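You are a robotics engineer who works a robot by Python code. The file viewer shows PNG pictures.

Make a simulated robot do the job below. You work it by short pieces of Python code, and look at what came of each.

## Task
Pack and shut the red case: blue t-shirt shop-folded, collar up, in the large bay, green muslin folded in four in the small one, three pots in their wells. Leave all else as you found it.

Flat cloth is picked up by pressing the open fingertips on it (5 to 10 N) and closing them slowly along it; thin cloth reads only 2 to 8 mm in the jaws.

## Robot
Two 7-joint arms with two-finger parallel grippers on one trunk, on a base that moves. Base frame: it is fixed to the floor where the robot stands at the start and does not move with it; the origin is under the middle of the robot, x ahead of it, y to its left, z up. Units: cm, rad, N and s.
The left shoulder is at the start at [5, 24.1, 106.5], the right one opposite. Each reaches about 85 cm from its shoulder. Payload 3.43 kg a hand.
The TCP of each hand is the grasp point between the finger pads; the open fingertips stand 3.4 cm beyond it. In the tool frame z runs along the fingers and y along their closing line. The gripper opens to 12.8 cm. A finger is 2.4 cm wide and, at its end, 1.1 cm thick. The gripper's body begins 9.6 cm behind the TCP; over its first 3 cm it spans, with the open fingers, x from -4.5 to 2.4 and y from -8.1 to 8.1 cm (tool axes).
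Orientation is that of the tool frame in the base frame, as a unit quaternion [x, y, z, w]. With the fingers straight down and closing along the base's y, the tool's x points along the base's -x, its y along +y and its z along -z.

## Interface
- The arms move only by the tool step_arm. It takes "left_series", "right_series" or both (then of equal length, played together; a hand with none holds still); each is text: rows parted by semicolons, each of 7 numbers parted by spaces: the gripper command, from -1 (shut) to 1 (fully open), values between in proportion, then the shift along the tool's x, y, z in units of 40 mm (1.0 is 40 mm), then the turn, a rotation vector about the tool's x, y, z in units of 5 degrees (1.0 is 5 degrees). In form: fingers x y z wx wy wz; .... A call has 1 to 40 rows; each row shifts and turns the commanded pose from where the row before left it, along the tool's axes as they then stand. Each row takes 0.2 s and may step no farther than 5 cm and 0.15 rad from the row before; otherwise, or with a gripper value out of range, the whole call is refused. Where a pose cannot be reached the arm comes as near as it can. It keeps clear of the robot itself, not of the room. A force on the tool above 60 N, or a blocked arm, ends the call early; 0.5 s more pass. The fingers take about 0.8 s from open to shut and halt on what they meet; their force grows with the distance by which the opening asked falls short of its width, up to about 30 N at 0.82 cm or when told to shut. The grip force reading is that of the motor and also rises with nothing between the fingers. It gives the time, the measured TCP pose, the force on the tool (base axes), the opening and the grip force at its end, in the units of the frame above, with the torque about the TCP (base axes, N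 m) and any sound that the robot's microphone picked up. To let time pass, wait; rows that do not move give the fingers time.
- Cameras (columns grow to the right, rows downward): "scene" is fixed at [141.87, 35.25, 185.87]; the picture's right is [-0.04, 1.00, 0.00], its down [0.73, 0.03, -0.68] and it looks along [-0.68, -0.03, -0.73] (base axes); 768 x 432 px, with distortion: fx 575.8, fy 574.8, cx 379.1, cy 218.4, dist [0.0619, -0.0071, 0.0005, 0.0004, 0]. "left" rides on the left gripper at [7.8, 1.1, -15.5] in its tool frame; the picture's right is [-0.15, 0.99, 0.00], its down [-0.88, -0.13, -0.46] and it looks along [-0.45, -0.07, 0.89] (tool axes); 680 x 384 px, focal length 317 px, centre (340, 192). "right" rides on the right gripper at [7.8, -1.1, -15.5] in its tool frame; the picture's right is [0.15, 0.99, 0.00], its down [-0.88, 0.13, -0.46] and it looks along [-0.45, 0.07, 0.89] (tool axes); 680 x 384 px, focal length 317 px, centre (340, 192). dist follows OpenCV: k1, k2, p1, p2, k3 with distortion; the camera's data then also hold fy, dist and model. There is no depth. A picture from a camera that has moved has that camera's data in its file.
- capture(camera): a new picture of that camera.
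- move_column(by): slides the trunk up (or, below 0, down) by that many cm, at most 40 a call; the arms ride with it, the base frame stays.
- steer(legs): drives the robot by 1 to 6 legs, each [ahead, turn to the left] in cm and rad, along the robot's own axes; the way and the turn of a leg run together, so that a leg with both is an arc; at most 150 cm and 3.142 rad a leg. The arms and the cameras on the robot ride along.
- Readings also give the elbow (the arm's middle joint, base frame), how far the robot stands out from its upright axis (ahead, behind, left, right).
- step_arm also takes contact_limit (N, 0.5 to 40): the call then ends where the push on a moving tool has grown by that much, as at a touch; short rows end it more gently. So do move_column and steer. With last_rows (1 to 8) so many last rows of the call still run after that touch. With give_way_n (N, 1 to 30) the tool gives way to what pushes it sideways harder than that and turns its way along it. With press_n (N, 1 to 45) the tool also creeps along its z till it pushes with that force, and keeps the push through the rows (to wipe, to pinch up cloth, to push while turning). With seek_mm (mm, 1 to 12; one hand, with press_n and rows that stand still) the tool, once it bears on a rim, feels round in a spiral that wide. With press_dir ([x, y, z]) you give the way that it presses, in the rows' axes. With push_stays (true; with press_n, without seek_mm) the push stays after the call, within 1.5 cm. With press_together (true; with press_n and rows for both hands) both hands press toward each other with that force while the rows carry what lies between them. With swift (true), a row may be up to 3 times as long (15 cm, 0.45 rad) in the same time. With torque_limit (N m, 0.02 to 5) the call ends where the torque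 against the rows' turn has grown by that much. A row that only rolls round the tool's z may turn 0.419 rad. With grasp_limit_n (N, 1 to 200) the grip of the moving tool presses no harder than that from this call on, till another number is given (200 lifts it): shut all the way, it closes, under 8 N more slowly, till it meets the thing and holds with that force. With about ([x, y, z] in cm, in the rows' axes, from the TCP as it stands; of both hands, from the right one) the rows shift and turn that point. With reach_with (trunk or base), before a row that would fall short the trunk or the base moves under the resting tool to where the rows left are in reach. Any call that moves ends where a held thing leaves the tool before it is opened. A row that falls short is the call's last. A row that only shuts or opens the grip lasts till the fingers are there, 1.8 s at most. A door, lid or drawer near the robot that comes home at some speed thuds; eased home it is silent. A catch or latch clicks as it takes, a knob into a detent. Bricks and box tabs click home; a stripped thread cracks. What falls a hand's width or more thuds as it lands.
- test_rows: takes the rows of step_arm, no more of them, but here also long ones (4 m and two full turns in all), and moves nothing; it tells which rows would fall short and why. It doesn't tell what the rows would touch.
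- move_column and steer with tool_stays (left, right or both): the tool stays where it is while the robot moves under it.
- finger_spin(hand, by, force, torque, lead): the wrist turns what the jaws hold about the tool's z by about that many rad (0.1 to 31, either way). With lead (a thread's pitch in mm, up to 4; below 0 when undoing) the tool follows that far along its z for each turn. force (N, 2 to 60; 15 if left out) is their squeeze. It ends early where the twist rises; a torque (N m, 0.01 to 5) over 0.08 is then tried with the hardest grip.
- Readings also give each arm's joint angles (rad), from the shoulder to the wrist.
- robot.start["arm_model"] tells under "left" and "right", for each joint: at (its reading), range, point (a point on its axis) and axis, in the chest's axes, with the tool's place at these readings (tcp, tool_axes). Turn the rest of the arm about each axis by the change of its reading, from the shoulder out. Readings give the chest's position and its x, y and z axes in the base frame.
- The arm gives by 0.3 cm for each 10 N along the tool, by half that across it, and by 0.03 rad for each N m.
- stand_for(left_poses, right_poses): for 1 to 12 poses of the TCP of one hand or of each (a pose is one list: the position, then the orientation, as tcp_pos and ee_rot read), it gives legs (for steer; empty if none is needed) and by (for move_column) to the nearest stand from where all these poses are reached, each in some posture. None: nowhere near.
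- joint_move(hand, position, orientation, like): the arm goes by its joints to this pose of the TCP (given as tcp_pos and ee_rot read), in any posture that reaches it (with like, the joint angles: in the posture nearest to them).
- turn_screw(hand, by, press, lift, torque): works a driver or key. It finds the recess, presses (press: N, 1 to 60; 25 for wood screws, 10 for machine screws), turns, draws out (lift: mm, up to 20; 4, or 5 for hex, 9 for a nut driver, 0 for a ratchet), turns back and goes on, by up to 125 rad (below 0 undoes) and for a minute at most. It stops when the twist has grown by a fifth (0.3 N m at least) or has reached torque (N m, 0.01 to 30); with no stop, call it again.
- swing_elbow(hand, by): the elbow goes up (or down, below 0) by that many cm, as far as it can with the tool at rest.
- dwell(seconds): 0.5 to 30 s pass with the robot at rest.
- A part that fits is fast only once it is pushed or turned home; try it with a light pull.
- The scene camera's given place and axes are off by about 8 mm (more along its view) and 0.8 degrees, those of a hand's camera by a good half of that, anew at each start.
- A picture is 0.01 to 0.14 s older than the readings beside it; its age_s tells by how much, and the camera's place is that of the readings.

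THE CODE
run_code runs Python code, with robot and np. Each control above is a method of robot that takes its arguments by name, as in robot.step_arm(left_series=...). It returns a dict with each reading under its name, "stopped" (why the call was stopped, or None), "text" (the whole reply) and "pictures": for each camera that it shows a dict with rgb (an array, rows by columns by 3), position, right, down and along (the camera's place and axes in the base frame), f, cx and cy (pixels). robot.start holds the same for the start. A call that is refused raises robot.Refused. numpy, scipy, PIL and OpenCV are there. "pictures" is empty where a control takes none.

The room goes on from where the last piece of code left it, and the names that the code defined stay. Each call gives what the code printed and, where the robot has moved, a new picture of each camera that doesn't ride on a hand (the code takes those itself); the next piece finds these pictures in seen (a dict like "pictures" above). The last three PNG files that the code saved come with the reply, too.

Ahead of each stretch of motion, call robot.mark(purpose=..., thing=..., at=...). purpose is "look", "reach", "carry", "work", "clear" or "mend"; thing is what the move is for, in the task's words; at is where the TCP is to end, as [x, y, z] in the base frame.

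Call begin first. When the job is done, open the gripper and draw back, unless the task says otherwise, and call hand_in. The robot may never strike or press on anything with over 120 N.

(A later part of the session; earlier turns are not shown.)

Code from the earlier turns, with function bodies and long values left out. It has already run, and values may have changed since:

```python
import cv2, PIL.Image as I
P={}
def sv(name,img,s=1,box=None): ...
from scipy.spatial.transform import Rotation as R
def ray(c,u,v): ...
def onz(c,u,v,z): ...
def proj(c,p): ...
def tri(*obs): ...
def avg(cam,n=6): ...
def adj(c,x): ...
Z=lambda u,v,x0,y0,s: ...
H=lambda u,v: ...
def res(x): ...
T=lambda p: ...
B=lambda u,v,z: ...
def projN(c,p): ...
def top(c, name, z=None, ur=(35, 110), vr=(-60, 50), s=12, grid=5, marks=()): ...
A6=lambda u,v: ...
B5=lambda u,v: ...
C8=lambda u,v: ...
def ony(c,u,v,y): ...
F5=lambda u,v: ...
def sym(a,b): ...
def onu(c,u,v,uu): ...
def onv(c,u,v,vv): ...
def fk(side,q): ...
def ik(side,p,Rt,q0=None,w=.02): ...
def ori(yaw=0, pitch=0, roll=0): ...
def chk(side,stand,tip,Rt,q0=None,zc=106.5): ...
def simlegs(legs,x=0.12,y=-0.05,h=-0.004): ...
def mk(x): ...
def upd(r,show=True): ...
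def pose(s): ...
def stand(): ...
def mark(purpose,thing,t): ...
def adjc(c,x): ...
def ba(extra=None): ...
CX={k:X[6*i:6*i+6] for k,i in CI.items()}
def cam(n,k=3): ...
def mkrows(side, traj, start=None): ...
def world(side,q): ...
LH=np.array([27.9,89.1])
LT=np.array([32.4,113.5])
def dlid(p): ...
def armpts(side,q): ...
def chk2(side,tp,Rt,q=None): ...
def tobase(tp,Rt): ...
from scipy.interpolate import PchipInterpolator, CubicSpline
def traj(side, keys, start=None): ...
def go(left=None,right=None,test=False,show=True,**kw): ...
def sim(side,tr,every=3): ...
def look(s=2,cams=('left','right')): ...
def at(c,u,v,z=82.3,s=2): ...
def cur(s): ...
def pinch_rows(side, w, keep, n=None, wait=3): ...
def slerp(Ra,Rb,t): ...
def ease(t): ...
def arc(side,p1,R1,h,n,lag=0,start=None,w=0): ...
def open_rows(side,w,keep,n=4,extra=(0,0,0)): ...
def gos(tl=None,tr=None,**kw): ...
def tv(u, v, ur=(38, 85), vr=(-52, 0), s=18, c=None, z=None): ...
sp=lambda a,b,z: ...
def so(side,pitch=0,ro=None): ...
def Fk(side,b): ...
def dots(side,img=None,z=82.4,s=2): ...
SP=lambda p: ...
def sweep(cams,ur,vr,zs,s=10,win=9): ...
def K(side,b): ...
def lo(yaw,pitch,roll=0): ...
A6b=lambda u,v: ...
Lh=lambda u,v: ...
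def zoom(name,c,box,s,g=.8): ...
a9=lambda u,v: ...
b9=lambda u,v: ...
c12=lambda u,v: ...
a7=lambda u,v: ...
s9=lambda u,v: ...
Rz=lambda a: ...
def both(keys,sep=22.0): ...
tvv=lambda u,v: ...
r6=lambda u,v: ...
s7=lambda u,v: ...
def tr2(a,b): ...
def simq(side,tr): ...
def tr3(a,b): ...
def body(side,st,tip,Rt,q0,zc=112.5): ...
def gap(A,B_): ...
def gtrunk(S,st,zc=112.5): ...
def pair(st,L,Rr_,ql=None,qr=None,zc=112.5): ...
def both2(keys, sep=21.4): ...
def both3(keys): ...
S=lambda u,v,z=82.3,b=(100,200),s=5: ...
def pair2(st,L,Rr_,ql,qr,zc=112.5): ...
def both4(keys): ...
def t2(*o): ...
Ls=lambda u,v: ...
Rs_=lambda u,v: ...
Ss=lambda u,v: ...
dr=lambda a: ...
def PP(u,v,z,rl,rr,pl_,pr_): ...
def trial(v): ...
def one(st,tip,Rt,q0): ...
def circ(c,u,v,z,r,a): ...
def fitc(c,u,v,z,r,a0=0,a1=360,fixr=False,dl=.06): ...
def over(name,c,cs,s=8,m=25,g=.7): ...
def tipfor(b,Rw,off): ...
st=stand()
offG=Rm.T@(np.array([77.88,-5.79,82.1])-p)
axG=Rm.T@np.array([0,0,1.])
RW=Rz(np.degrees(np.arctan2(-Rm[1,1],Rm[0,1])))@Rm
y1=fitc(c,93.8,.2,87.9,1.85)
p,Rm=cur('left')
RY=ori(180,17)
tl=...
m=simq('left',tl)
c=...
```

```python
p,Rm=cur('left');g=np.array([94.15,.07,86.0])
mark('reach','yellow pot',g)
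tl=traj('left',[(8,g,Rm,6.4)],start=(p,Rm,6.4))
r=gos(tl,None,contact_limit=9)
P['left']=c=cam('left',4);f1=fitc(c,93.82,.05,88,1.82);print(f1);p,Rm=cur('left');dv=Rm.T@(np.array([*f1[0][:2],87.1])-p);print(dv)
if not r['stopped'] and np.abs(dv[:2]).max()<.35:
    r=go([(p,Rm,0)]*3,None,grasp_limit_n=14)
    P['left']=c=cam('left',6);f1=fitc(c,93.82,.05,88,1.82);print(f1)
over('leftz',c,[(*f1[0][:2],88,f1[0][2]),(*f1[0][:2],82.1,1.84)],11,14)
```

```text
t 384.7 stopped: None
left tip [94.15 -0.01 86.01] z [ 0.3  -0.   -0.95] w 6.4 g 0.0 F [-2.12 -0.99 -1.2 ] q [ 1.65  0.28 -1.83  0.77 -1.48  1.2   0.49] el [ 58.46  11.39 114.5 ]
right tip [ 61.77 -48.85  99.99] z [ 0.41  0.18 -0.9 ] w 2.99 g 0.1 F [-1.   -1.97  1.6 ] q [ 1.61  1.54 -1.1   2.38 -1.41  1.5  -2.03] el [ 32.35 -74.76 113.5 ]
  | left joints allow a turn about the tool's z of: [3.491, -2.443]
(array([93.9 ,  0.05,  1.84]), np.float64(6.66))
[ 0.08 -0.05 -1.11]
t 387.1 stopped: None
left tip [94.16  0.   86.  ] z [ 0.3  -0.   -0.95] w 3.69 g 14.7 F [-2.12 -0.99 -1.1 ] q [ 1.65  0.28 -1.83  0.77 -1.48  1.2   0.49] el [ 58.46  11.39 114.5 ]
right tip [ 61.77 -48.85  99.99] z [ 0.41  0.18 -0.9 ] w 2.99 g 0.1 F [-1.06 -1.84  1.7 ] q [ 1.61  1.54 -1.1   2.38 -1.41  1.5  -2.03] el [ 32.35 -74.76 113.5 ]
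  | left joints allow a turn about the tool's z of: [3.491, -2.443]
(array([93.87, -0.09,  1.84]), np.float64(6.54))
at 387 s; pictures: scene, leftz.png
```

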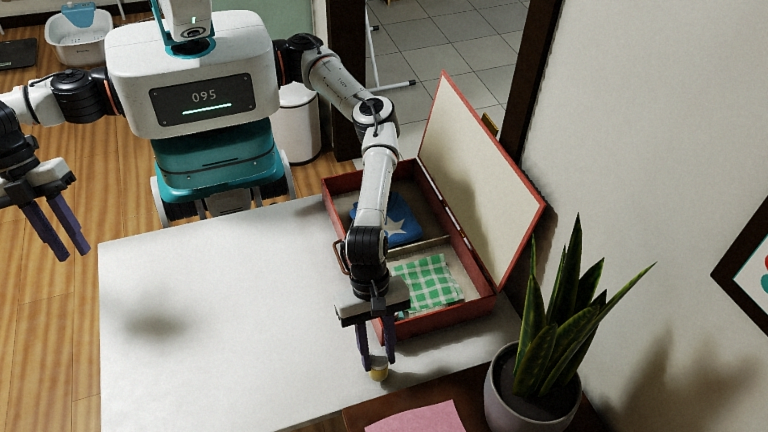

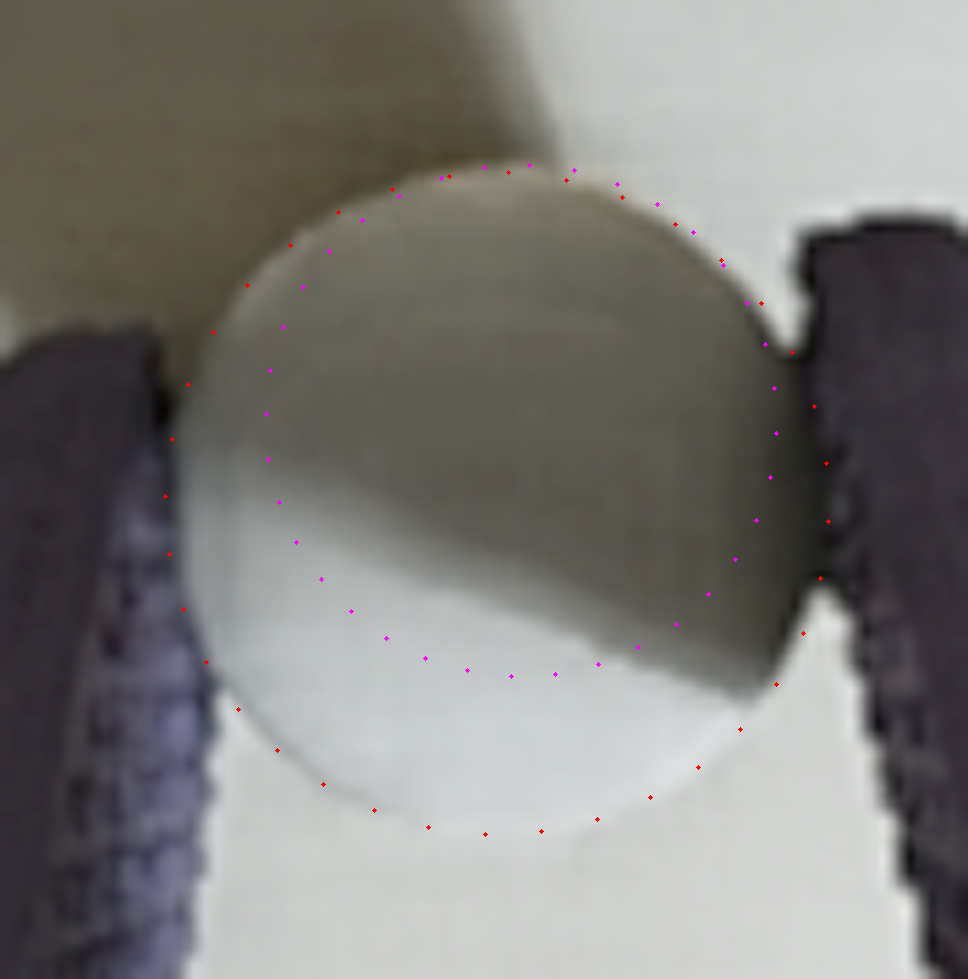

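```python
p,Rm=cur('left');offY=Rm.T@(np.array([93.88,-.07,82.1])-p);axY=Rm.T@np.array([0,0,1.]);RY0=Rm.copy()
a=np.degrees(np.arctan2(-Rm[1,1],Rm[0,1]));RW=Rz(a)@Rm;print(a,RW[:,1],RW[:,2])
ks=[(0,(93.88,-.07,82.1),0),(7,(93.0,0,89.3),.1),(13,(89.5,.7,91.2),.45),(24,(81.3,2.8,91),1)]
f=PchipInterpolator([-1]+[k[0] for k in ks]+[25],np.array([[*k[1],k[2]] for k in [ks[0]]+ks+[ks[-1]]]))
tl=[]
for i in range(1,25):
    y=f(i);Ri=Rz(a*y[3])@Rm;tl.append((tipfor(y[:3],Ri,offY),Ri,0))
print(np.array([f(i) for i in range(5,14)]))
m=simq('left',tl);print(m)
if m[0][0]>10.5:
    mark('carry','yellow pot',tipfor((78.77,5.97,82.6),RW,offY));r=gos(tl,None)
    P['left']=c=cam('left',6);p,Rm=cur('left');b=p+Rm@offY;print('pot bottom',b,'axis',Rm@axY);sv('left',c,2)
    w2=fitc(c,78.75,5.97,84.2,1.98,20,250);ft=fitc(c,b[0],b[1],b[2]+5.9,1.84);print(w2,ft)
    over('leftz2',c,[(*w2[0][:2],84.2,w2[0][2]),(*(b+5.9*(Rm@axY)),1.84)],7,15,.55)
```

```text
89.81252256976006 [ 1. -0.  0.] [ 0.    0.3  -0.95]
[[93.39 -0.03 87.39  0.06]
 [93.2  -0.02 88.55  0.08]
 [93.    0.   89.3   0.1 ]
 [92.68  0.05 89.77  0.13]
 [92.19  0.14 90.22  0.19]
 [91.58  0.26 90.61  0.25]
 [90.89  0.4  90.92  0.32]
 [90.18  0.55 91.13  0.39]
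 [89.5   0.7  91.2   0.45]]
(array([21.01, 21.47]), 'left 23 [81.23  3.08 94.9 ] [ 1.92  0.32 -1.95  1.08 -1.39  1.69  2.24] 0.0 [ 56.57  12.34 121.99] [21.78 25.46]')
t 392.2 stopped: None
left tip [81.24  3.09 94.9 ] z [-0.    0.3  -0.95] w 3.69 g 14.5 F [ 1.54 -0.18 -0.6 ] q [ 1.92  0.3  -1.97  1.07 -1.38  1.69  2.24] el [ 56.63  12.23 122.1 ]
right tip [ 61.78 -48.86  99.99] z [ 0.41  0.18 -0.9 ] w 2.99 g 0.1 F [-0.46 -2.51  1.3 ] q [ 1.61  1.54 -1.1   2.38 -1.41  1.51 -2.03] el [ 32.35 -74.76 113.5 ]
  | left joints allow a turn about the tool's z of: [5.236, -0.698]
pot bottom [81.3   2.83 90.99] axis [ 0. -0.  1.]
(array([78.74,  6.02,  1.93]), np.float64(7.28)) (array([81.29,  3.05,  1.79]), np.float64(8.11))
at 392 s; pictures: scene, left.png, leftz2.png
```

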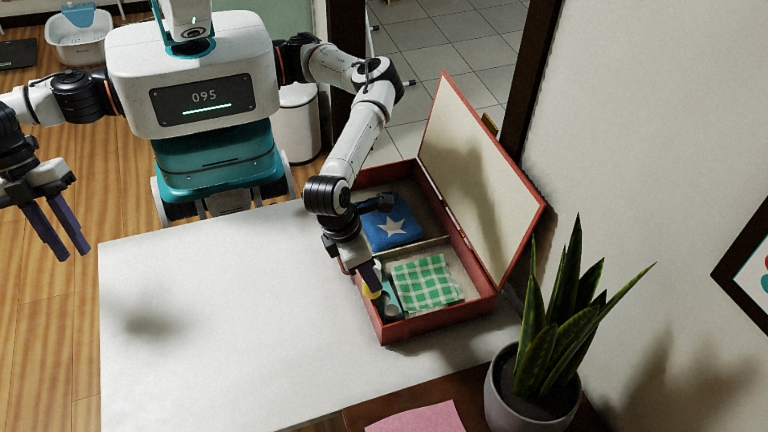

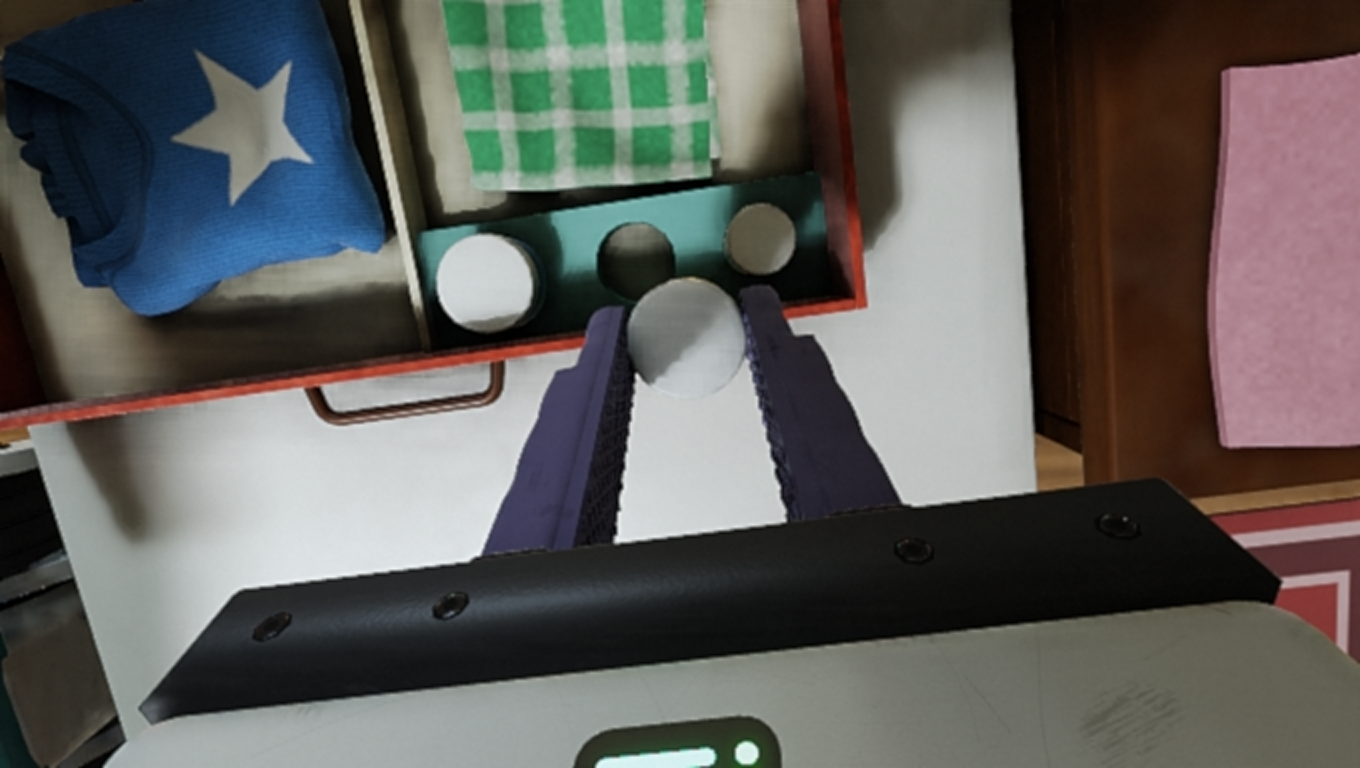

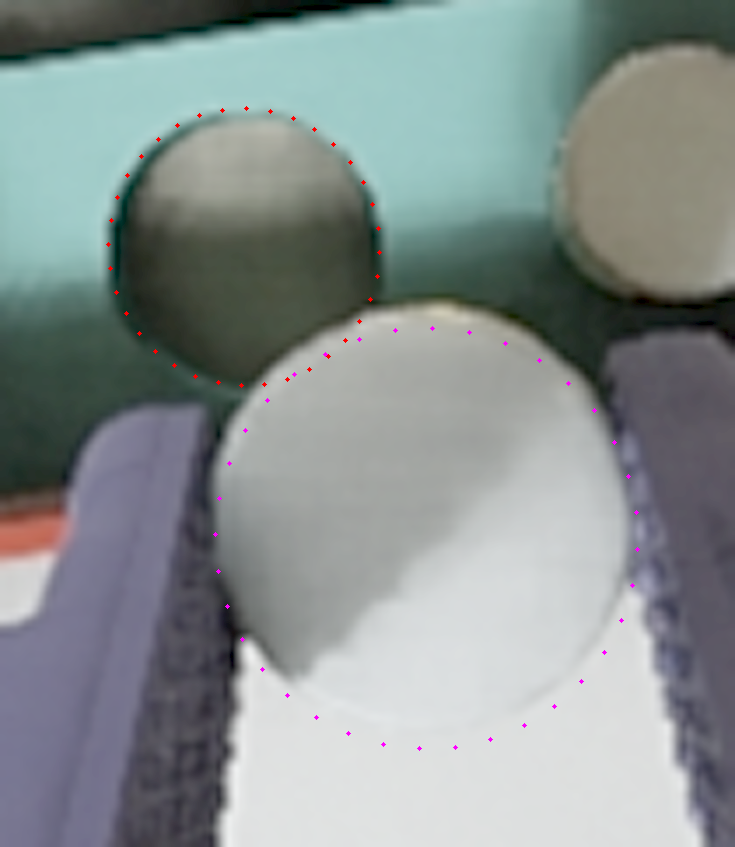

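```python
old=np.array(I.open('leftz.png'))
ax=Rm@axY
over('leftz3',c,[(*(b+5.9*ax+[.02,-.01,0]),1.84),(*b,1.84)],11,14)
print(old.shape,np.array(I.open('leftz3.png')).shape)
P['scene']=cam('scene',6);over('scenez',P['scene'],[(*(b+5.9*ax),1.84),(*b,1.84)],16,14)
P['right']=cam('right',4);sv('right',P['right'],2)
```

```text
(979, 968, 3) (979, 968, 3)
at 392 s; pictures: leftz3.png, scenez.png, right.png
```

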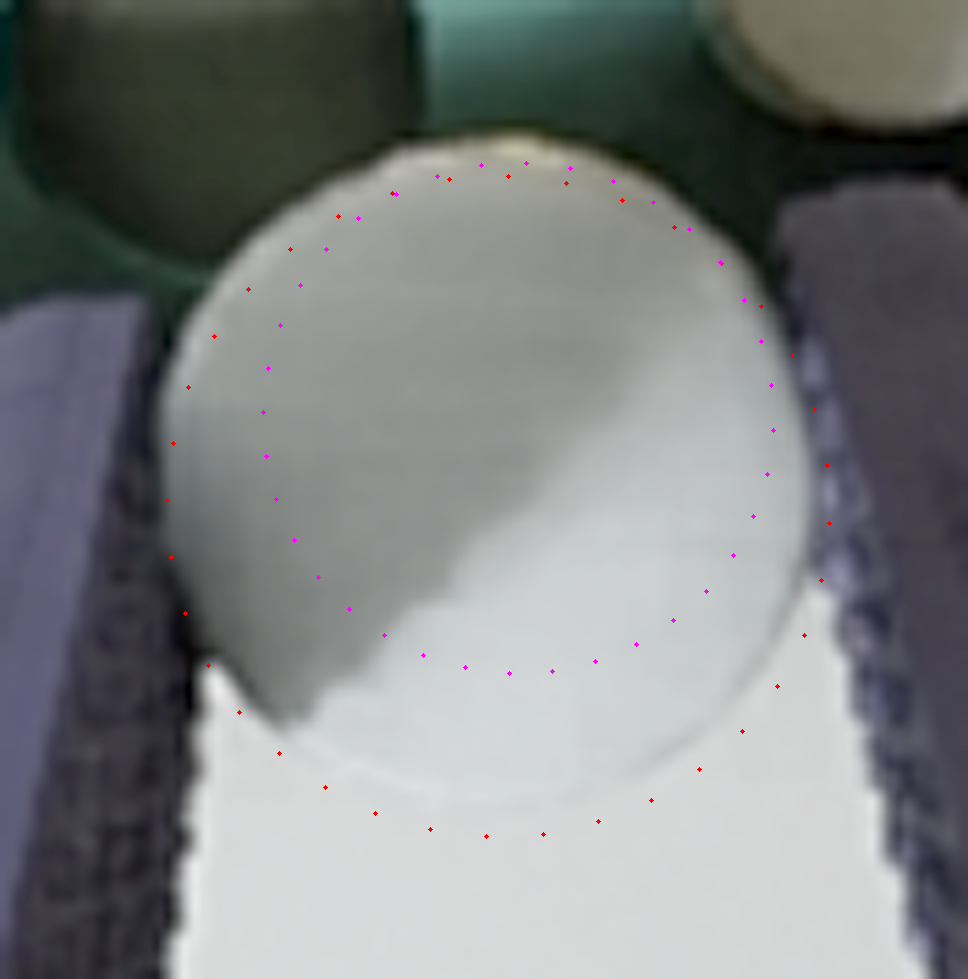

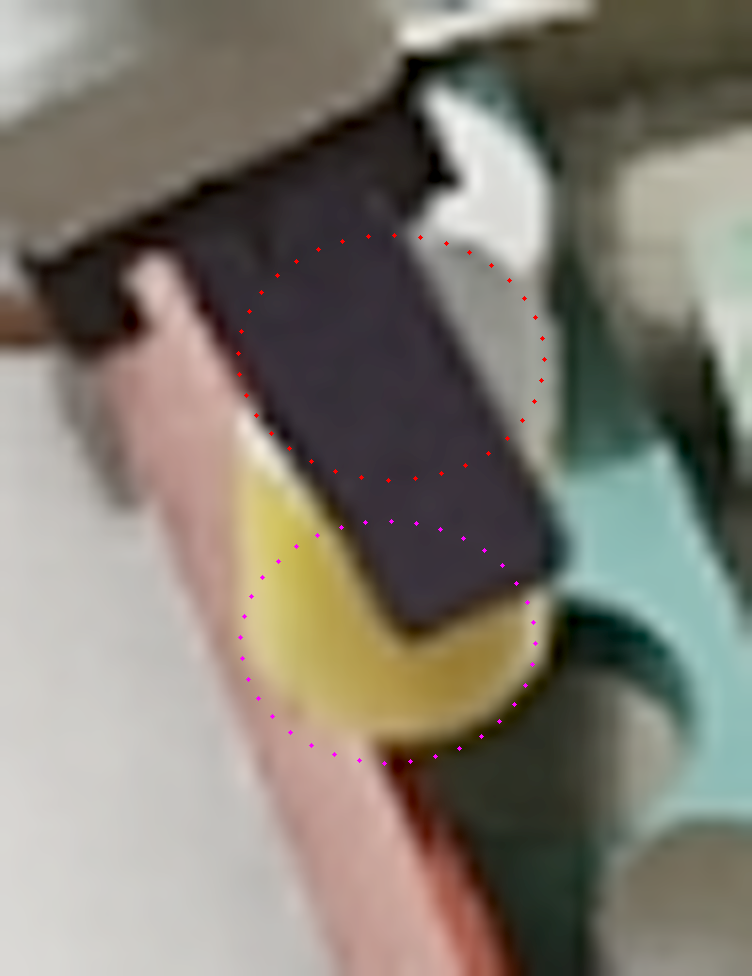

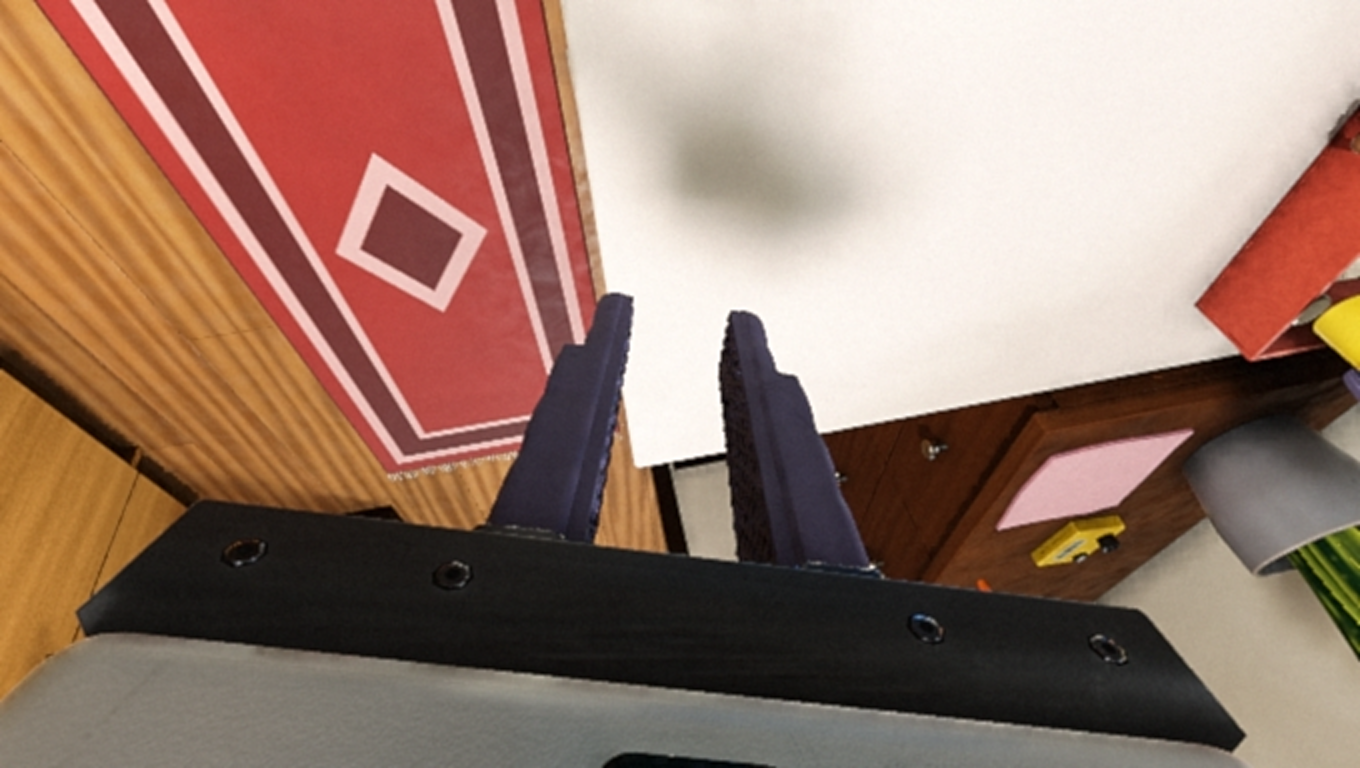

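```python
p,Rm=cur('left');print('cam in tool (old ST)',Rm.T@(T(c['position'])-p),Rm.T@T(c['along']))
r=robot.capture(camera='left');print([k for k in r]);
if 'left_tcp_pos' in r: upd(r)
p,Rm=cur('left');print('cam in tool',Rm.T@(T(c['position'])-p),Rm.T@T(c['along']))
```

```text
cam in tool (old ST) [  7.98   1.01 -19.79] [-0.45 -0.07  0.89]
['stopped', 'text', 'taken', 'pictures']
cam in tool [  7.98   1.01 -19.79] [-0.45 -0.07  0.89]
at 392 s; pictures: none, as the robot has not moved
```

```python
raw=r['pictures']['left'];pT,Rm=pose('left')
print(Rm.T@(T(np.array(raw['position']))-pT),[np.round(Rm.T@T(np.array(raw[k])),4).tolist() for k in('right','down','along')]);print(CX['left'])
s0=robot.start;raw0=s0['pictures']['left'];R0_=R.from_quat(s0['left_ee_rot']).as_matrix()
print(R0_.T@(np.array(raw0['position'])-np.array(s0['left_tcp_pos'])),[np.round(R0_.T@np.array(raw0[k]),4).tolist() for k in('right','down','along')])
print(raw['cx'],raw['cy'],raw['f'],c['cx'],c['cy'])
a_=np.radians(np.arange(0,360,10));A=np.vstack([circ(c,*(b+5.9*ax+[.02,-.01,0]),1.84,a_),circ(c,*b,1.84,a_)]);print(A.min(0)-14)
```

```text
[  7.81   1.09 -15.54] [[-0.1466, 0.9892, 0.0021], [-0.8803, -0.1295, -0.4562], [-0.4512, -0.0687, 0.8899]]
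[-0.11  0.25 -0.83  0.13  0.08  0.35]
[  7.84   1.15 -15.55] [[-0.1458, 0.9893, -0.0002], [-0.8812, -0.13, -0.4546], [-0.4497, -0.0661, 0.8907]]
340.0 192.0 317.2 340.0 192.0
[299.7  126.33]
at 392 s; pictures: none, as the robot has not moved
```

```python
w2=fitc(c,78.74,6.0,84.2,1.98,20,250,fixr=True);gc=fitc(c,84.72,6.0,88.0,1.46);bc=fitc(c,71.8,5.9,86.65,2.26);ft=fitc(c,81.29,3.05,96.9,1.8);print(w2,gc,bc,ft)
relW=w2[0][:2]-(gc[0][:2]+bc[0][:2])/2
p,Rm=cur('left');D=np.r_[w2[0][:2]-ft[0][:2],0];print(D)
tl=traj('left',[(6,p+D*.97+[0,0,-1.8],Rm,0),(13,p+D+[0,0,-6.2],Rm,0)],start=(p,Rm,0))
r=gos(tl,None)
P['left']=c=cam('left',6);p,Rm=cur('left');b=p+Rm@offY;print('pot bottom',b)
gc=fitc(c,84.72,6.0,88.0,1.46,-60,100);bc=fitc(c,71.8,5.9,86.65,2.26,60,300);ft=fitc(c,78.75,6.0,b[2]+5.9,1.8);print(gc,bc,ft)
print('err',(gc[0][:2]+bc[0][:2])/2+relW-ft[0][:2])
over('leftz2',c,[(*ft[0][:2],b[2]+5.9,ft[0][2]),(*gc[0][:2],88,gc[0][2]),(*bc[0][:2],86.65,bc[0][2])],5,15,.55)
```

```text
(array([78.73,  5.95,  1.76]), np.float64(7.12)) (array([84.68,  6.  ,  1.48]), np.float64(7.6)) (array([71.82,  5.9 ,  2.27]), np.float64(10.24)) (array([81.29,  3.05,  1.79]), np.float64(8.11))
[-2.56  2.91  0.  ]
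t 395.3 stopped: None
left tip [78.76  5.95 88.71] z [-0.    0.3  -0.95] w 3.69 g 14.5 F [ 0.26 -0.97 -0.9 ] q [ 1.88  0.44 -2.03  1.3  -1.43  1.55  2.33] el [ 55.75  16.24 120.5 ]
right tip [ 61.77 -48.85  99.99] z [ 0.41  0.18 -0.9 ] w 2.99 g 0.2 F [-0.66 -2.21  0.9 ] q [ 1.61  1.54 -1.11  2.38 -1.41  1.5  -2.03] el [ 32.35 -74.76 113.5 ]
  | left joints allow a turn about the tool's z of: [5.236, -0.698]
pot bottom [78.81  5.69 84.8 ]
(array([84.58,  6.  ,  1.54]), np.float64(11.12)) (array([71.82,  5.91,  2.23]), np.float64(10.57)) (array([78.8 ,  5.8 ,  1.86]), np.float64(9.48))
err [-0.12  0.16]
at 395 s; pictures: scene, leftz2.png
```

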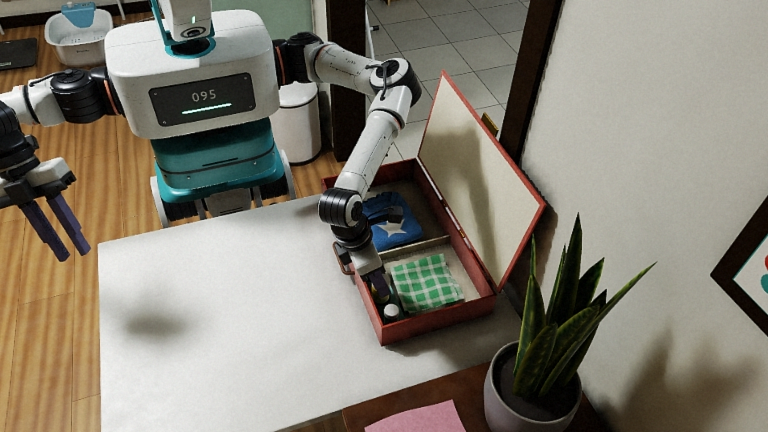

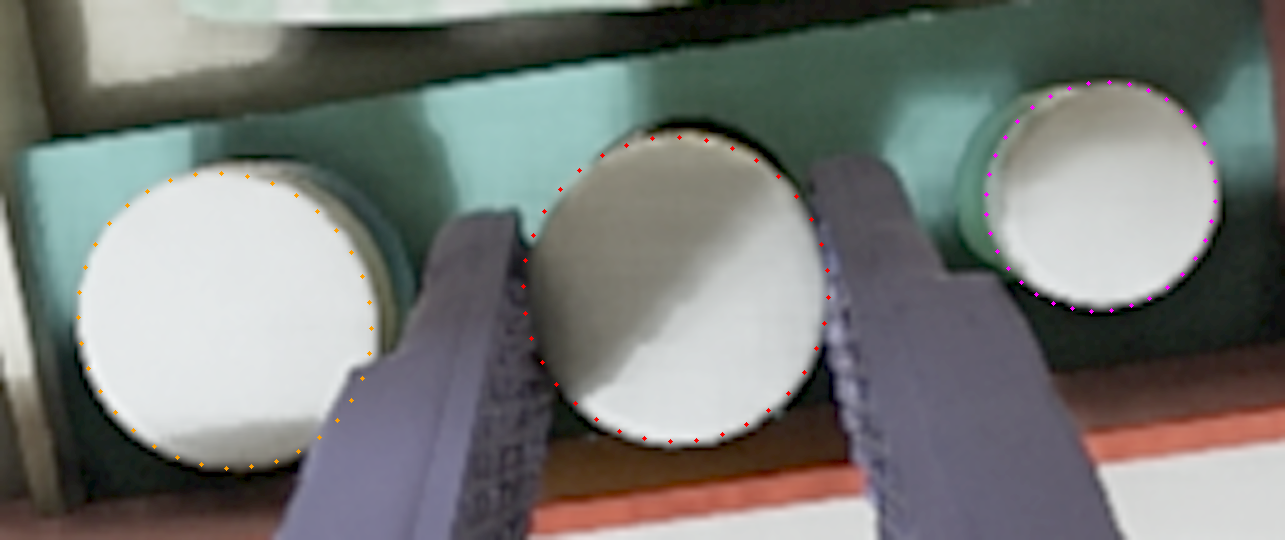

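```python
p,Rm=cur('left')
tl=[(p+np.array([-.04,.07,0])*min(1,i/2)+[0,0,-2.5*i/11],Rm,0) for i in range(1,12)]
mark('carry','yellow pot',tl[-1][0]);r=gos(tl,None,contact_limit=6)
p,Rm=cur('left');print('pot bottom',p+Rm@offY)
```

```text
t 398.2 stopped: stopped in row 11 (left hand): the force on the tool changed by as much as was asked; the commanded pose now lies on the row's line, as far along as the tool got
left tip [78.67  6.07 86.51] z [-0.    0.3  -0.95] w 3.69 g 14.4 F [ 0.41 -0.05  0.7 ] q [ 1.84  0.44 -2.04  1.31 -1.45  1.52  2.35] el [ 56.01  16.35 119.4 ]
right tip [ 61.76 -48.86  99.99] z [ 0.41  0.18 -0.9 ] w 2.99 g 0.0 F [-1.2  -1.67  0.9 ] q [ 1.61  1.54 -1.11  2.38 -1.41  1.5  -2.03] el [ 32.35 -74.76 113.5 ]
  | left joints allow a turn about the tool's z of: [5.236, -0.698]
  | stopped in row 11 (left hand): the force on the tool changed by as much as was asked; the commanded pose now lies on the row's line, as far along as the tool got
pot bottom [78.73  5.81 82.6 ]
at 398 s; pictures: scene
```

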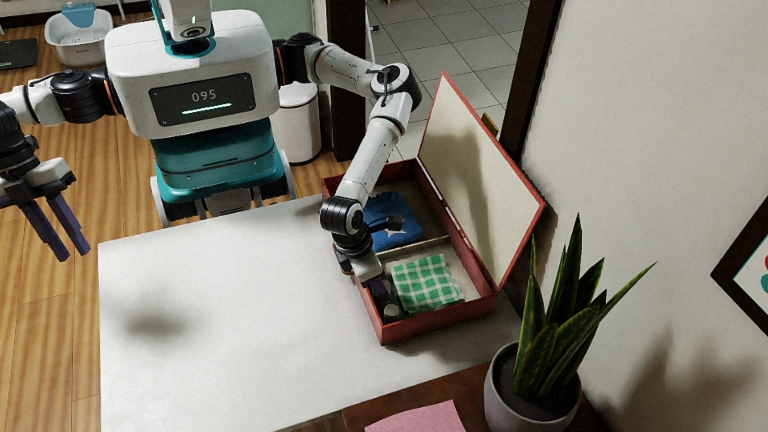

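```python
P['scene']=cam('scene',10);zoom('scenez',P['scene'],(455,95,520,160),16,.55);zoom('scene2',P['scene'],(400,55,570,310),4,.7);print(LH,LT)
```

```text
[27.9 89.1] [ 32.4 113.5]
at 398 s; pictures: scenez.png, scene2.png
```

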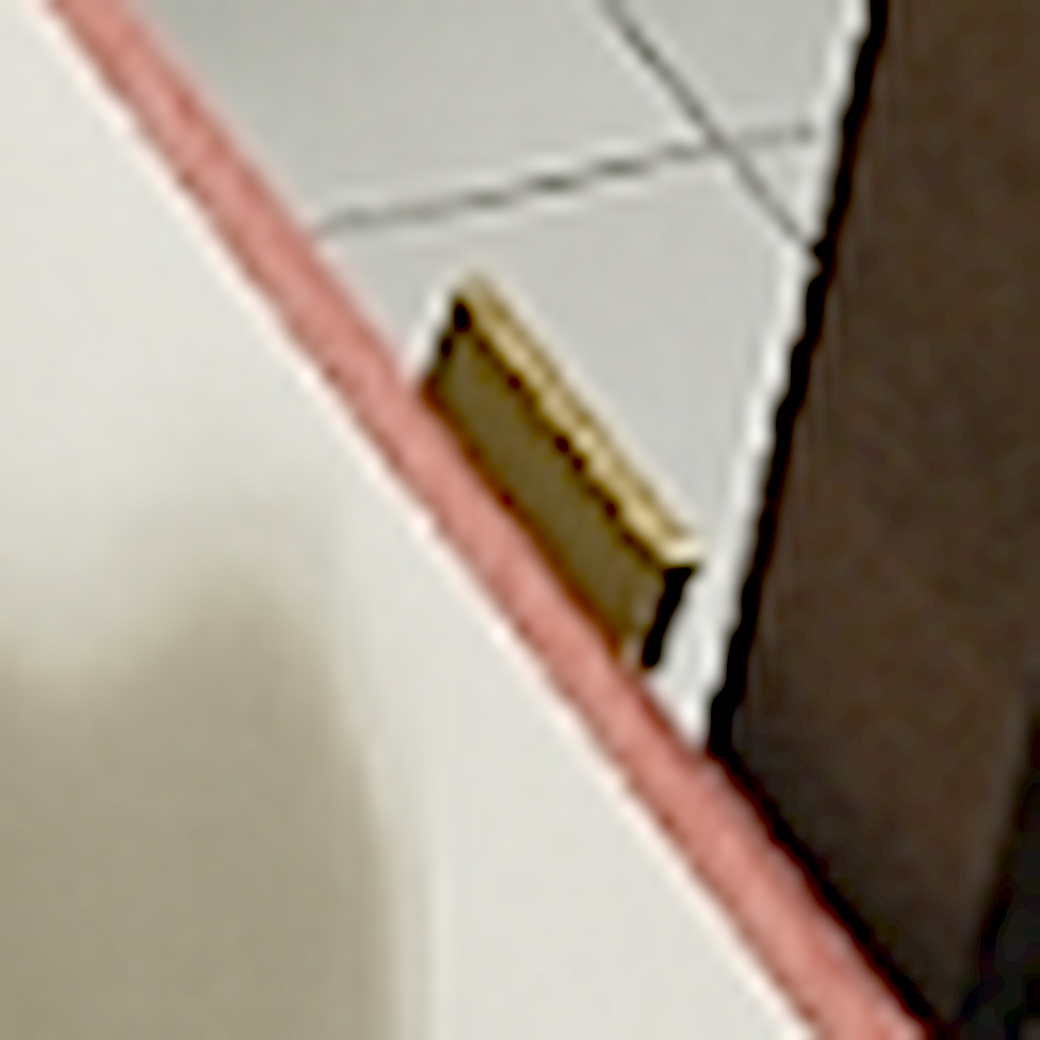

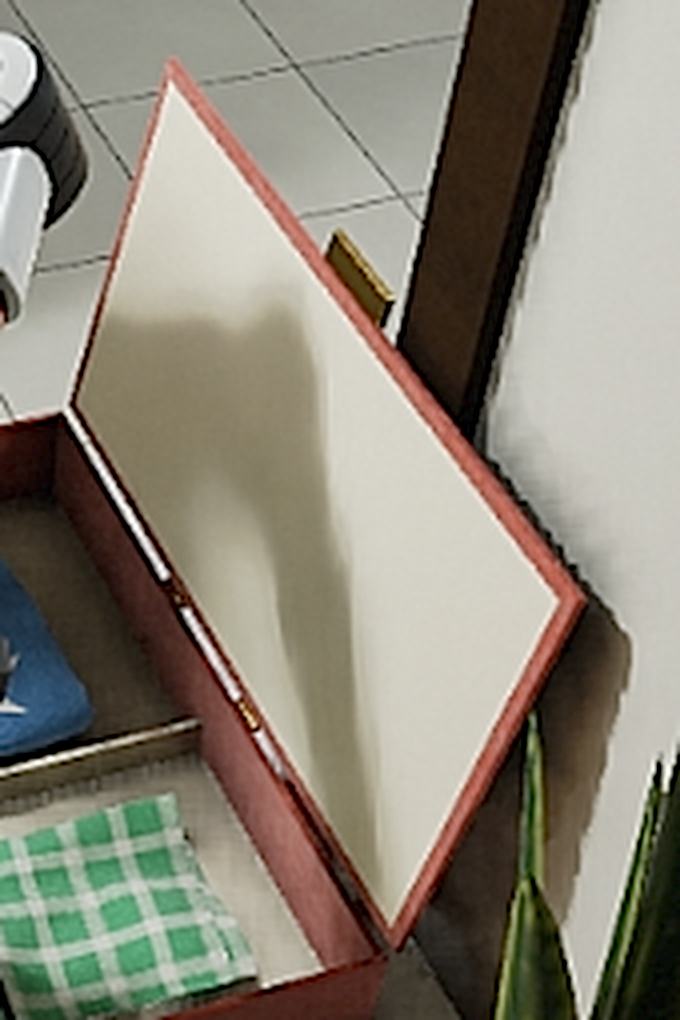

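```python
Sz=lambda u,v:Z(u,v,455,95,16)
def onplane(c,px,off):
    o,d=ray(c,*px);o=T(o);d=T(d);e=(LT-LH)/np.linalg.norm(LT-LH);n=np.array([e[1],-e[0]])
    t=(off-(o[1:]-LH)@n)/(d[1:]@n);p=o+t*d;return np.round(p,2),round(float((p[1:]-LH)@e),2)
for off in(0,.6): print(off,[onplane(P['scene'],Sz(*k),off) for k in[(460,292),(668,572),(420,385),(625,665)]])
print([onplane(P['scene'],Z(*k,400,55,4),0) for k in[(168,65),(572,603),(396,945),(68,408)]])
HG=np.array([27.7,89.1])
def lidd(p,ang):
    e=np.array([-np.cos(np.radians(ang)),np.sin(np.radians(ang))])*25;t=np.clip(((p[:,1:]-HG)@e)/(e@e),0,1);q=HG+t[:,None]*e
    du=np.maximum(0,np.maximum(43.8-p[:,0],p[:,0]-88.8));return np.sqrt(du**2+((p[:,1:]-q)**2).sum(1))
for zc in(112.5,121):
  for pt in(10,20):
    q=np.array([2.1,.6,-1.8,1.3,-1.2,1.6,.5]);print('chest',zc,'pitch',pt)
    for ang in(101,80,60,40,20,0):
        ln=20+45*(101-ang)/101;a=np.radians(ang);tip=(66,HG[0]-26*np.cos(a)+.6*np.sin(a),HG[1]+26*np.sin(a)+.6*np.cos(a))
        q,e,el,S_=body('left',st,tip,ori(180,pt,ln),q,zc);A=S_[:17]
        print('  ',ang,q,e,el,'lid %.1f trunk %.1f vmax %.1f'%((lidd(A[:,:3],ang)-A[:,3]).min(),gtrunk(S_,st,zc),(S_[:,1]+S_[:,3]).max()))
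```

```text
0 [(array([ 62.98,  32.72, 115.25]), 26.59), (array([ 68.73,  32.71, 115.16]), 26.5), (array([ 62.89,  32.46, 113.8 ]), 25.12), (array([ 68.64,  32.44, 113.72]), 25.03)]
0.6 [(array([ 62.21,  33.21, 114.59]), 26.03), (array([ 68.02,  33.2 , 114.5 ]), 25.94), (array([ 62.12,  32.94, 113.13]), 24.54), (array([ 67.93,  32.93, 113.05]), 24.46)]
[(array([ 43.49,  32.31, 113.02]), 24.32), (array([ 87.93,  32.32, 113.08]), 24.38), (array([88.26, 28.01, 89.68]), 0.59), (array([43.83, 27.89, 89.03]), -0.07)]
chest 112.5 pitch 10
   101 [ 2.64  1.12 -2.11  1.51 -1.58  1.96  0.14] 0.0 [ 35.88  31.41 125.17] lid 8.5 trunk 15.2 vmax 37.0
   80 [ 2.65  0.92 -2.15  1.74 -1.48  1.96  0.48] 0.0 [ 38.15  28.02 129.65] lid 8.5 trunk 13.5 vmax 33.5
   60 [ 2.56  0.68 -2.12  1.88 -1.4   1.94  0.8 ] 0.0 [ 42.72  22.39 132.97] lid 9.2 trunk 10.6 vmax 27.9
   40 [ 2.4   0.38 -2.12  1.91 -1.36  1.91  1.09] 0.0 [ 48.65  14.38 133.46] lid 11.1 trunk 6.6 vmax 19.9
   20 [ 2.19  0.09 -2.19  1.84 -1.38  1.89  1.32] 0.0 [ 54.12   5.8  129.45] lid 15.5 trunk 2.7 vmax 11.3
   0 [ 1.92 -0.13 -2.33  1.66 -1.45  1.9   1.44] 0.0 [ 57.4   -0.93 121.63] lid 16.0 trunk 0.6 vmax 9.6
chest 112.5 pitch 20
   101 [ 2.49  1.3  -1.8   1.68 -1.71  1.96  0.15] 0.0 [ 34.34  33.52 120.42] lid 6.2 trunk 16.3 vmax 39.0
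   80 [ 2.6   1.09 -1.96  1.92 -1.61  1.96  0.5 ] 0.0 [ 36.74  30.84 125.82] lid 7.1 trunk 14.9 vmax 36.3
   60 [ 2.5   0.81 -1.97  2.06 -1.55  1.96  0.85] 0.0 [ 41.93  25.62 130.19] lid 8.3 trunk 12.3 vmax 31.1
   40 [ 2.34  0.49 -2.    2.09 -1.53  1.95  1.17] 0.0 [ 48.73  17.39 131.61] lid 10.8 trunk 8.1 vmax 22.9
   20 [ 2.13  0.17 -2.09  2.02 -1.56  1.96  1.41] 0.0 [ 54.7    8.18 128.09] lid 15.0 trunk 3.9 vmax 13.7
   0 [ 1.88 -0.07 -2.27  1.84 -1.63  1.96  1.54] 0.0 [ 57.91   0.85 120.74] lid 15.1 trunk 1.5 vmax 9.6
chest 121 pitch 10
   101 [ 2.32  1.3  -1.86  1.72 -1.72  1.92  0.24] 0.0 [ 35.46  33.63 127.39] lid 10.6 trunk 16.3 vmax 39.1
   80 [ 2.35  1.08 -1.95  1.94 -1.65  1.96  0.62] 0.0 [ 39.75  30.8  131.9 ] lid 11.1 trunk 14.9 vmax 36.3
   60 [ 2.26  0.77 -1.99  2.03 -1.58  1.96  0.98] 0.0 [ 46.41  24.75 135.35] lid 12.8 trunk 11.8 vmax 30.2
   40 [ 2.09  0.43 -2.04  1.98 -1.56  1.96  1.28] 0.0 [ 53.47  15.8  134.68] lid 15.8 trunk 7.5 vmax 21.3
   20 [ 1.88  0.12 -2.15  1.81 -1.59  1.96  1.45] 0.0 [ 57.94   6.65 129.39] lid 15.9 trunk 3.9 vmax 12.2
   0 [ 1.61 -0.1  -2.31  1.52 -1.67  1.96  1.48] 0.0 [ 58.91  -0.12 121.  ] lid 16.0 trunk 1.4 vmax 9.6
chest 121 pitch 20
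   101 [ 2.27  1.45 -1.74  1.88 -1.79  1.83  0.23] 0.0 [ 32.18  34.75 124.33] lid 10.1 trunk 16.9 vmax 40.2
   80 [ 2.24  1.23 -1.76  2.11 -1.78  1.94  0.61] 0.0 [ 37.55  32.81 128.32] lid 9.9 trunk 15.9 vmax 38.3
   60 [ 2.22  0.88 -1.89  2.21 -1.73  1.96  1.01] 0.0 [ 45.01  27.15 133.26] lid 12.3 trunk 12.7 vmax 32.7
   40 [ 2.09  0.49 -2.01  2.16 -1.7   1.96  1.35] 0.0 [ 52.92  17.41 134.2 ] lid 15.0 trunk 8.2 vmax 22.9
   20 [ 1.88  0.14 -2.15  1.98 -1.73  1.96  1.54] 0.0 [ 57.84   7.35 129.5 ] lid 15.0 trunk 4.2 vmax 12.8
   0 [ 1.62 -0.09 -2.33  1.69 -1.8   1.96  1.58] 0.0 [ 58.97   0.3  121.24] lid 15.1 trunk 1.6 vmax 9.6
at 398 s; pictures: none, as the robot has not moved
```

```python
for pt in(0,-6):
    q=np.array([2.1,.6,-1.8,1.3,-1.2,1.6,.5]);print('pitch',pt)
    for ang in(101,70,40,0):
        ln=22+43*(101-ang)/101;a=np.radians(ang);tip=(66,HG[0]-26*np.cos(a)+.6*np.sin(a),HG[1]+26*np.sin(a)+.6*np.cos(a))
        q,e,el,S_=body('left',st,tip,ori(180,pt,ln),q);A=S_[:17]
        print('  ',ang,q,e,el,'lid %.1f trunk %.1f vmax %.1f'%((lidd(A[:,:3],ang)-A[:,3]).min(),gtrunk(S_,st),(S_[:,1]+S_[:,3]).max()))
p,Rm=cur('left');RT_=ori(180,2,22)
tl=[(p,Rm,4.4)]*2+traj('left',[(6,p+[0,-.3,5],Rm,4.4),(13,(75,9,103),slerp(Rm,RT_,.35),3.6),(22,(68,22,117),slerp(Rm,RT_,.9),3),(30,(66,31,119),RT_,3)],start=(p,Rm,4.4))
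m=sim('left',tl,4);print(m);go(tl,None,test=True)
```

```text
pitch 0
   101 [ 2.65  0.93 -2.32  1.34 -1.46  1.96  0.1 ] 0.0 [ 38.23  28.29 129.21] lid 11.3 trunk 13.6 vmax 36.3
   70 [ 2.61  0.65 -2.28  1.64 -1.31  1.96  0.59] 0.0 [ 41.93  21.76 134.04] lid 9.6 trunk 10.3 vmax 27.3
   40 [ 2.41  0.26 -2.25  1.72 -1.21  1.9   1.  ] 0.0 [ 49.23  11.04 134.23] lid 11.2 trunk 5.0 vmax 16.5
   0 [ 1.92 -0.18 -2.41  1.48 -1.29  1.89  1.32] 0.0 [ 57.15  -2.45 121.44] lid 16.3 trunk 0.0 vmax 9.6
pitch -6
   101 [ 2.63  0.81 -2.44  1.22 -1.36  1.96  0.05] 0.0 [ 40.05  25.97 131.11] lid 13.0 trunk 12.4 vmax 36.3
   70 [ 2.61  0.55 -2.39  1.53 -1.21  1.96  0.53] 0.0 [ 43.    19.31 135.17] lid 10.3 trunk 9.2 vmax 24.8
   40 [ 2.41  0.19 -2.34  1.61 -1.11  1.9   0.93] 0.0 [ 49.55   8.92 134.49] lid 11.2 trunk 3.9 vmax 14.4
   0 [ 1.92 -0.23 -2.48  1.36 -1.17  1.88  1.24] 0.0 [ 56.93  -3.7  121.16] lid 16.2 trunk -0.5 vmax 9.6
left 0 [78.67  6.07 86.51] [ 1.85  0.45 -2.05  1.3  -1.45  1.52  2.35] 0.0 [ 55.91  16.24 119.45] [17.22 21.95]
left 4 [78.67  5.92 88.18] [ 1.87  0.44 -2.04  1.3  -1.44  1.55  2.34] 0.0 [ 55.73  16.19 120.22] [17.54 22.  ]
left 8 [78.54  5.87 92.75] [ 1.94  0.44 -2.01  1.29 -1.4   1.63  2.29] 0.0 [ 55.1   16.15 122.24] [18.45 22.21]
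left 12 [76.36  7.66 99.54] [ 2.06  0.5  -1.96  1.35 -1.36  1.76  1.93] 0.0 [ 53.02  17.82 125.15] [18.67 19.7 ]
left 16 [ 73.49  11.03 106.55] [ 2.19  0.59 -1.92  1.39 -1.35  1.91  1.48] 0.0 [ 50.09  20.16 127.59] [18.66 15.63]
left 20 [ 69.9   17.4  113.87] [ 2.47  0.68 -2.11  1.4  -1.27  1.96  0.85] 0.0 [ 44.38  22.44 131.68] [20.03  9.3 ]
left 24 [ 67.63  23.35 117.41] [ 2.65  0.73 -2.28  1.37 -1.27  1.96  0.43] 0.0 [ 40.33  23.93 133.14] [20.8   6.97]
left 28 [ 66.37  29.04 118.67] [ 2.73  0.8  -2.37  1.31 -1.33  1.96  0.17] 0.0 [ 38.26  25.5  132.68] [20.37  8.38]
left 31 [ 66.  31. 119.] [ 2.74  0.82 -2.39  1.28 -1.35  1.96  0.08] 0.0 [ 37.78  25.97 132.41] [20.15  8.4 ]
[17.22  6.95]
every row is in reach
at 398 s; pictures: scene
```

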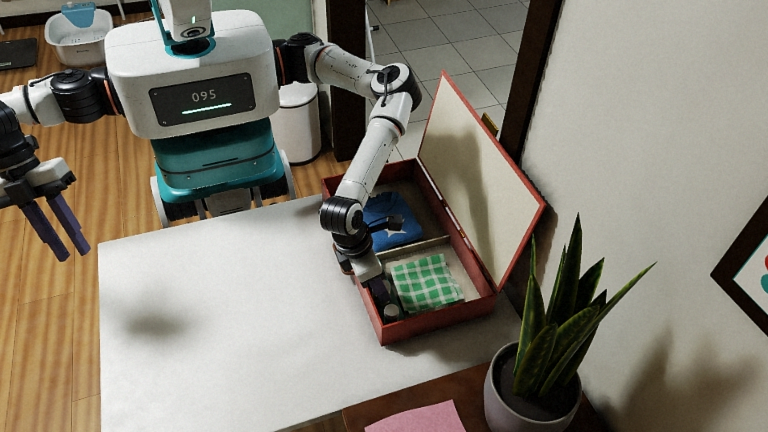

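```python
mark('reach','lid of the red case',tl[-1][0]);r=gos(tl,None)
P['left']=cam('left',6);sv('left',P['left'],2);P['scene']=cam('scene',8);zoom('scene',P['scene'],(310,160,510,350),5.5);zoom('scenez',P['scene'],(440,70,530,160),11,.6)
```

```text
t 405.3 stopped: None
left tip [ 65.91  31.06 118.85] z [ 0.04  0.37 -0.93] w 2.89 g 0.0 F [ 0.84 -2.49  0.  ] q [ 2.68  0.87 -2.25  1.29 -1.43  2.02  0.11] el [ 38.45  27.11 131.  ]
right tip [ 61.77 -48.85  99.99] z [ 0.41  0.18 -0.9 ] w 2.99 g 0.0 F [-1.63 -0.32 -0.1 ] q [ 1.61  1.54 -1.11  2.38 -1.41  1.5  -2.03] el [ 32.22 -74.82 113.6 ]
  | left joints allow a turn about the tool's z of: [2.967, -2.793]
at 405 s; pictures: scene, left.png, scene.png, scenez.png
```

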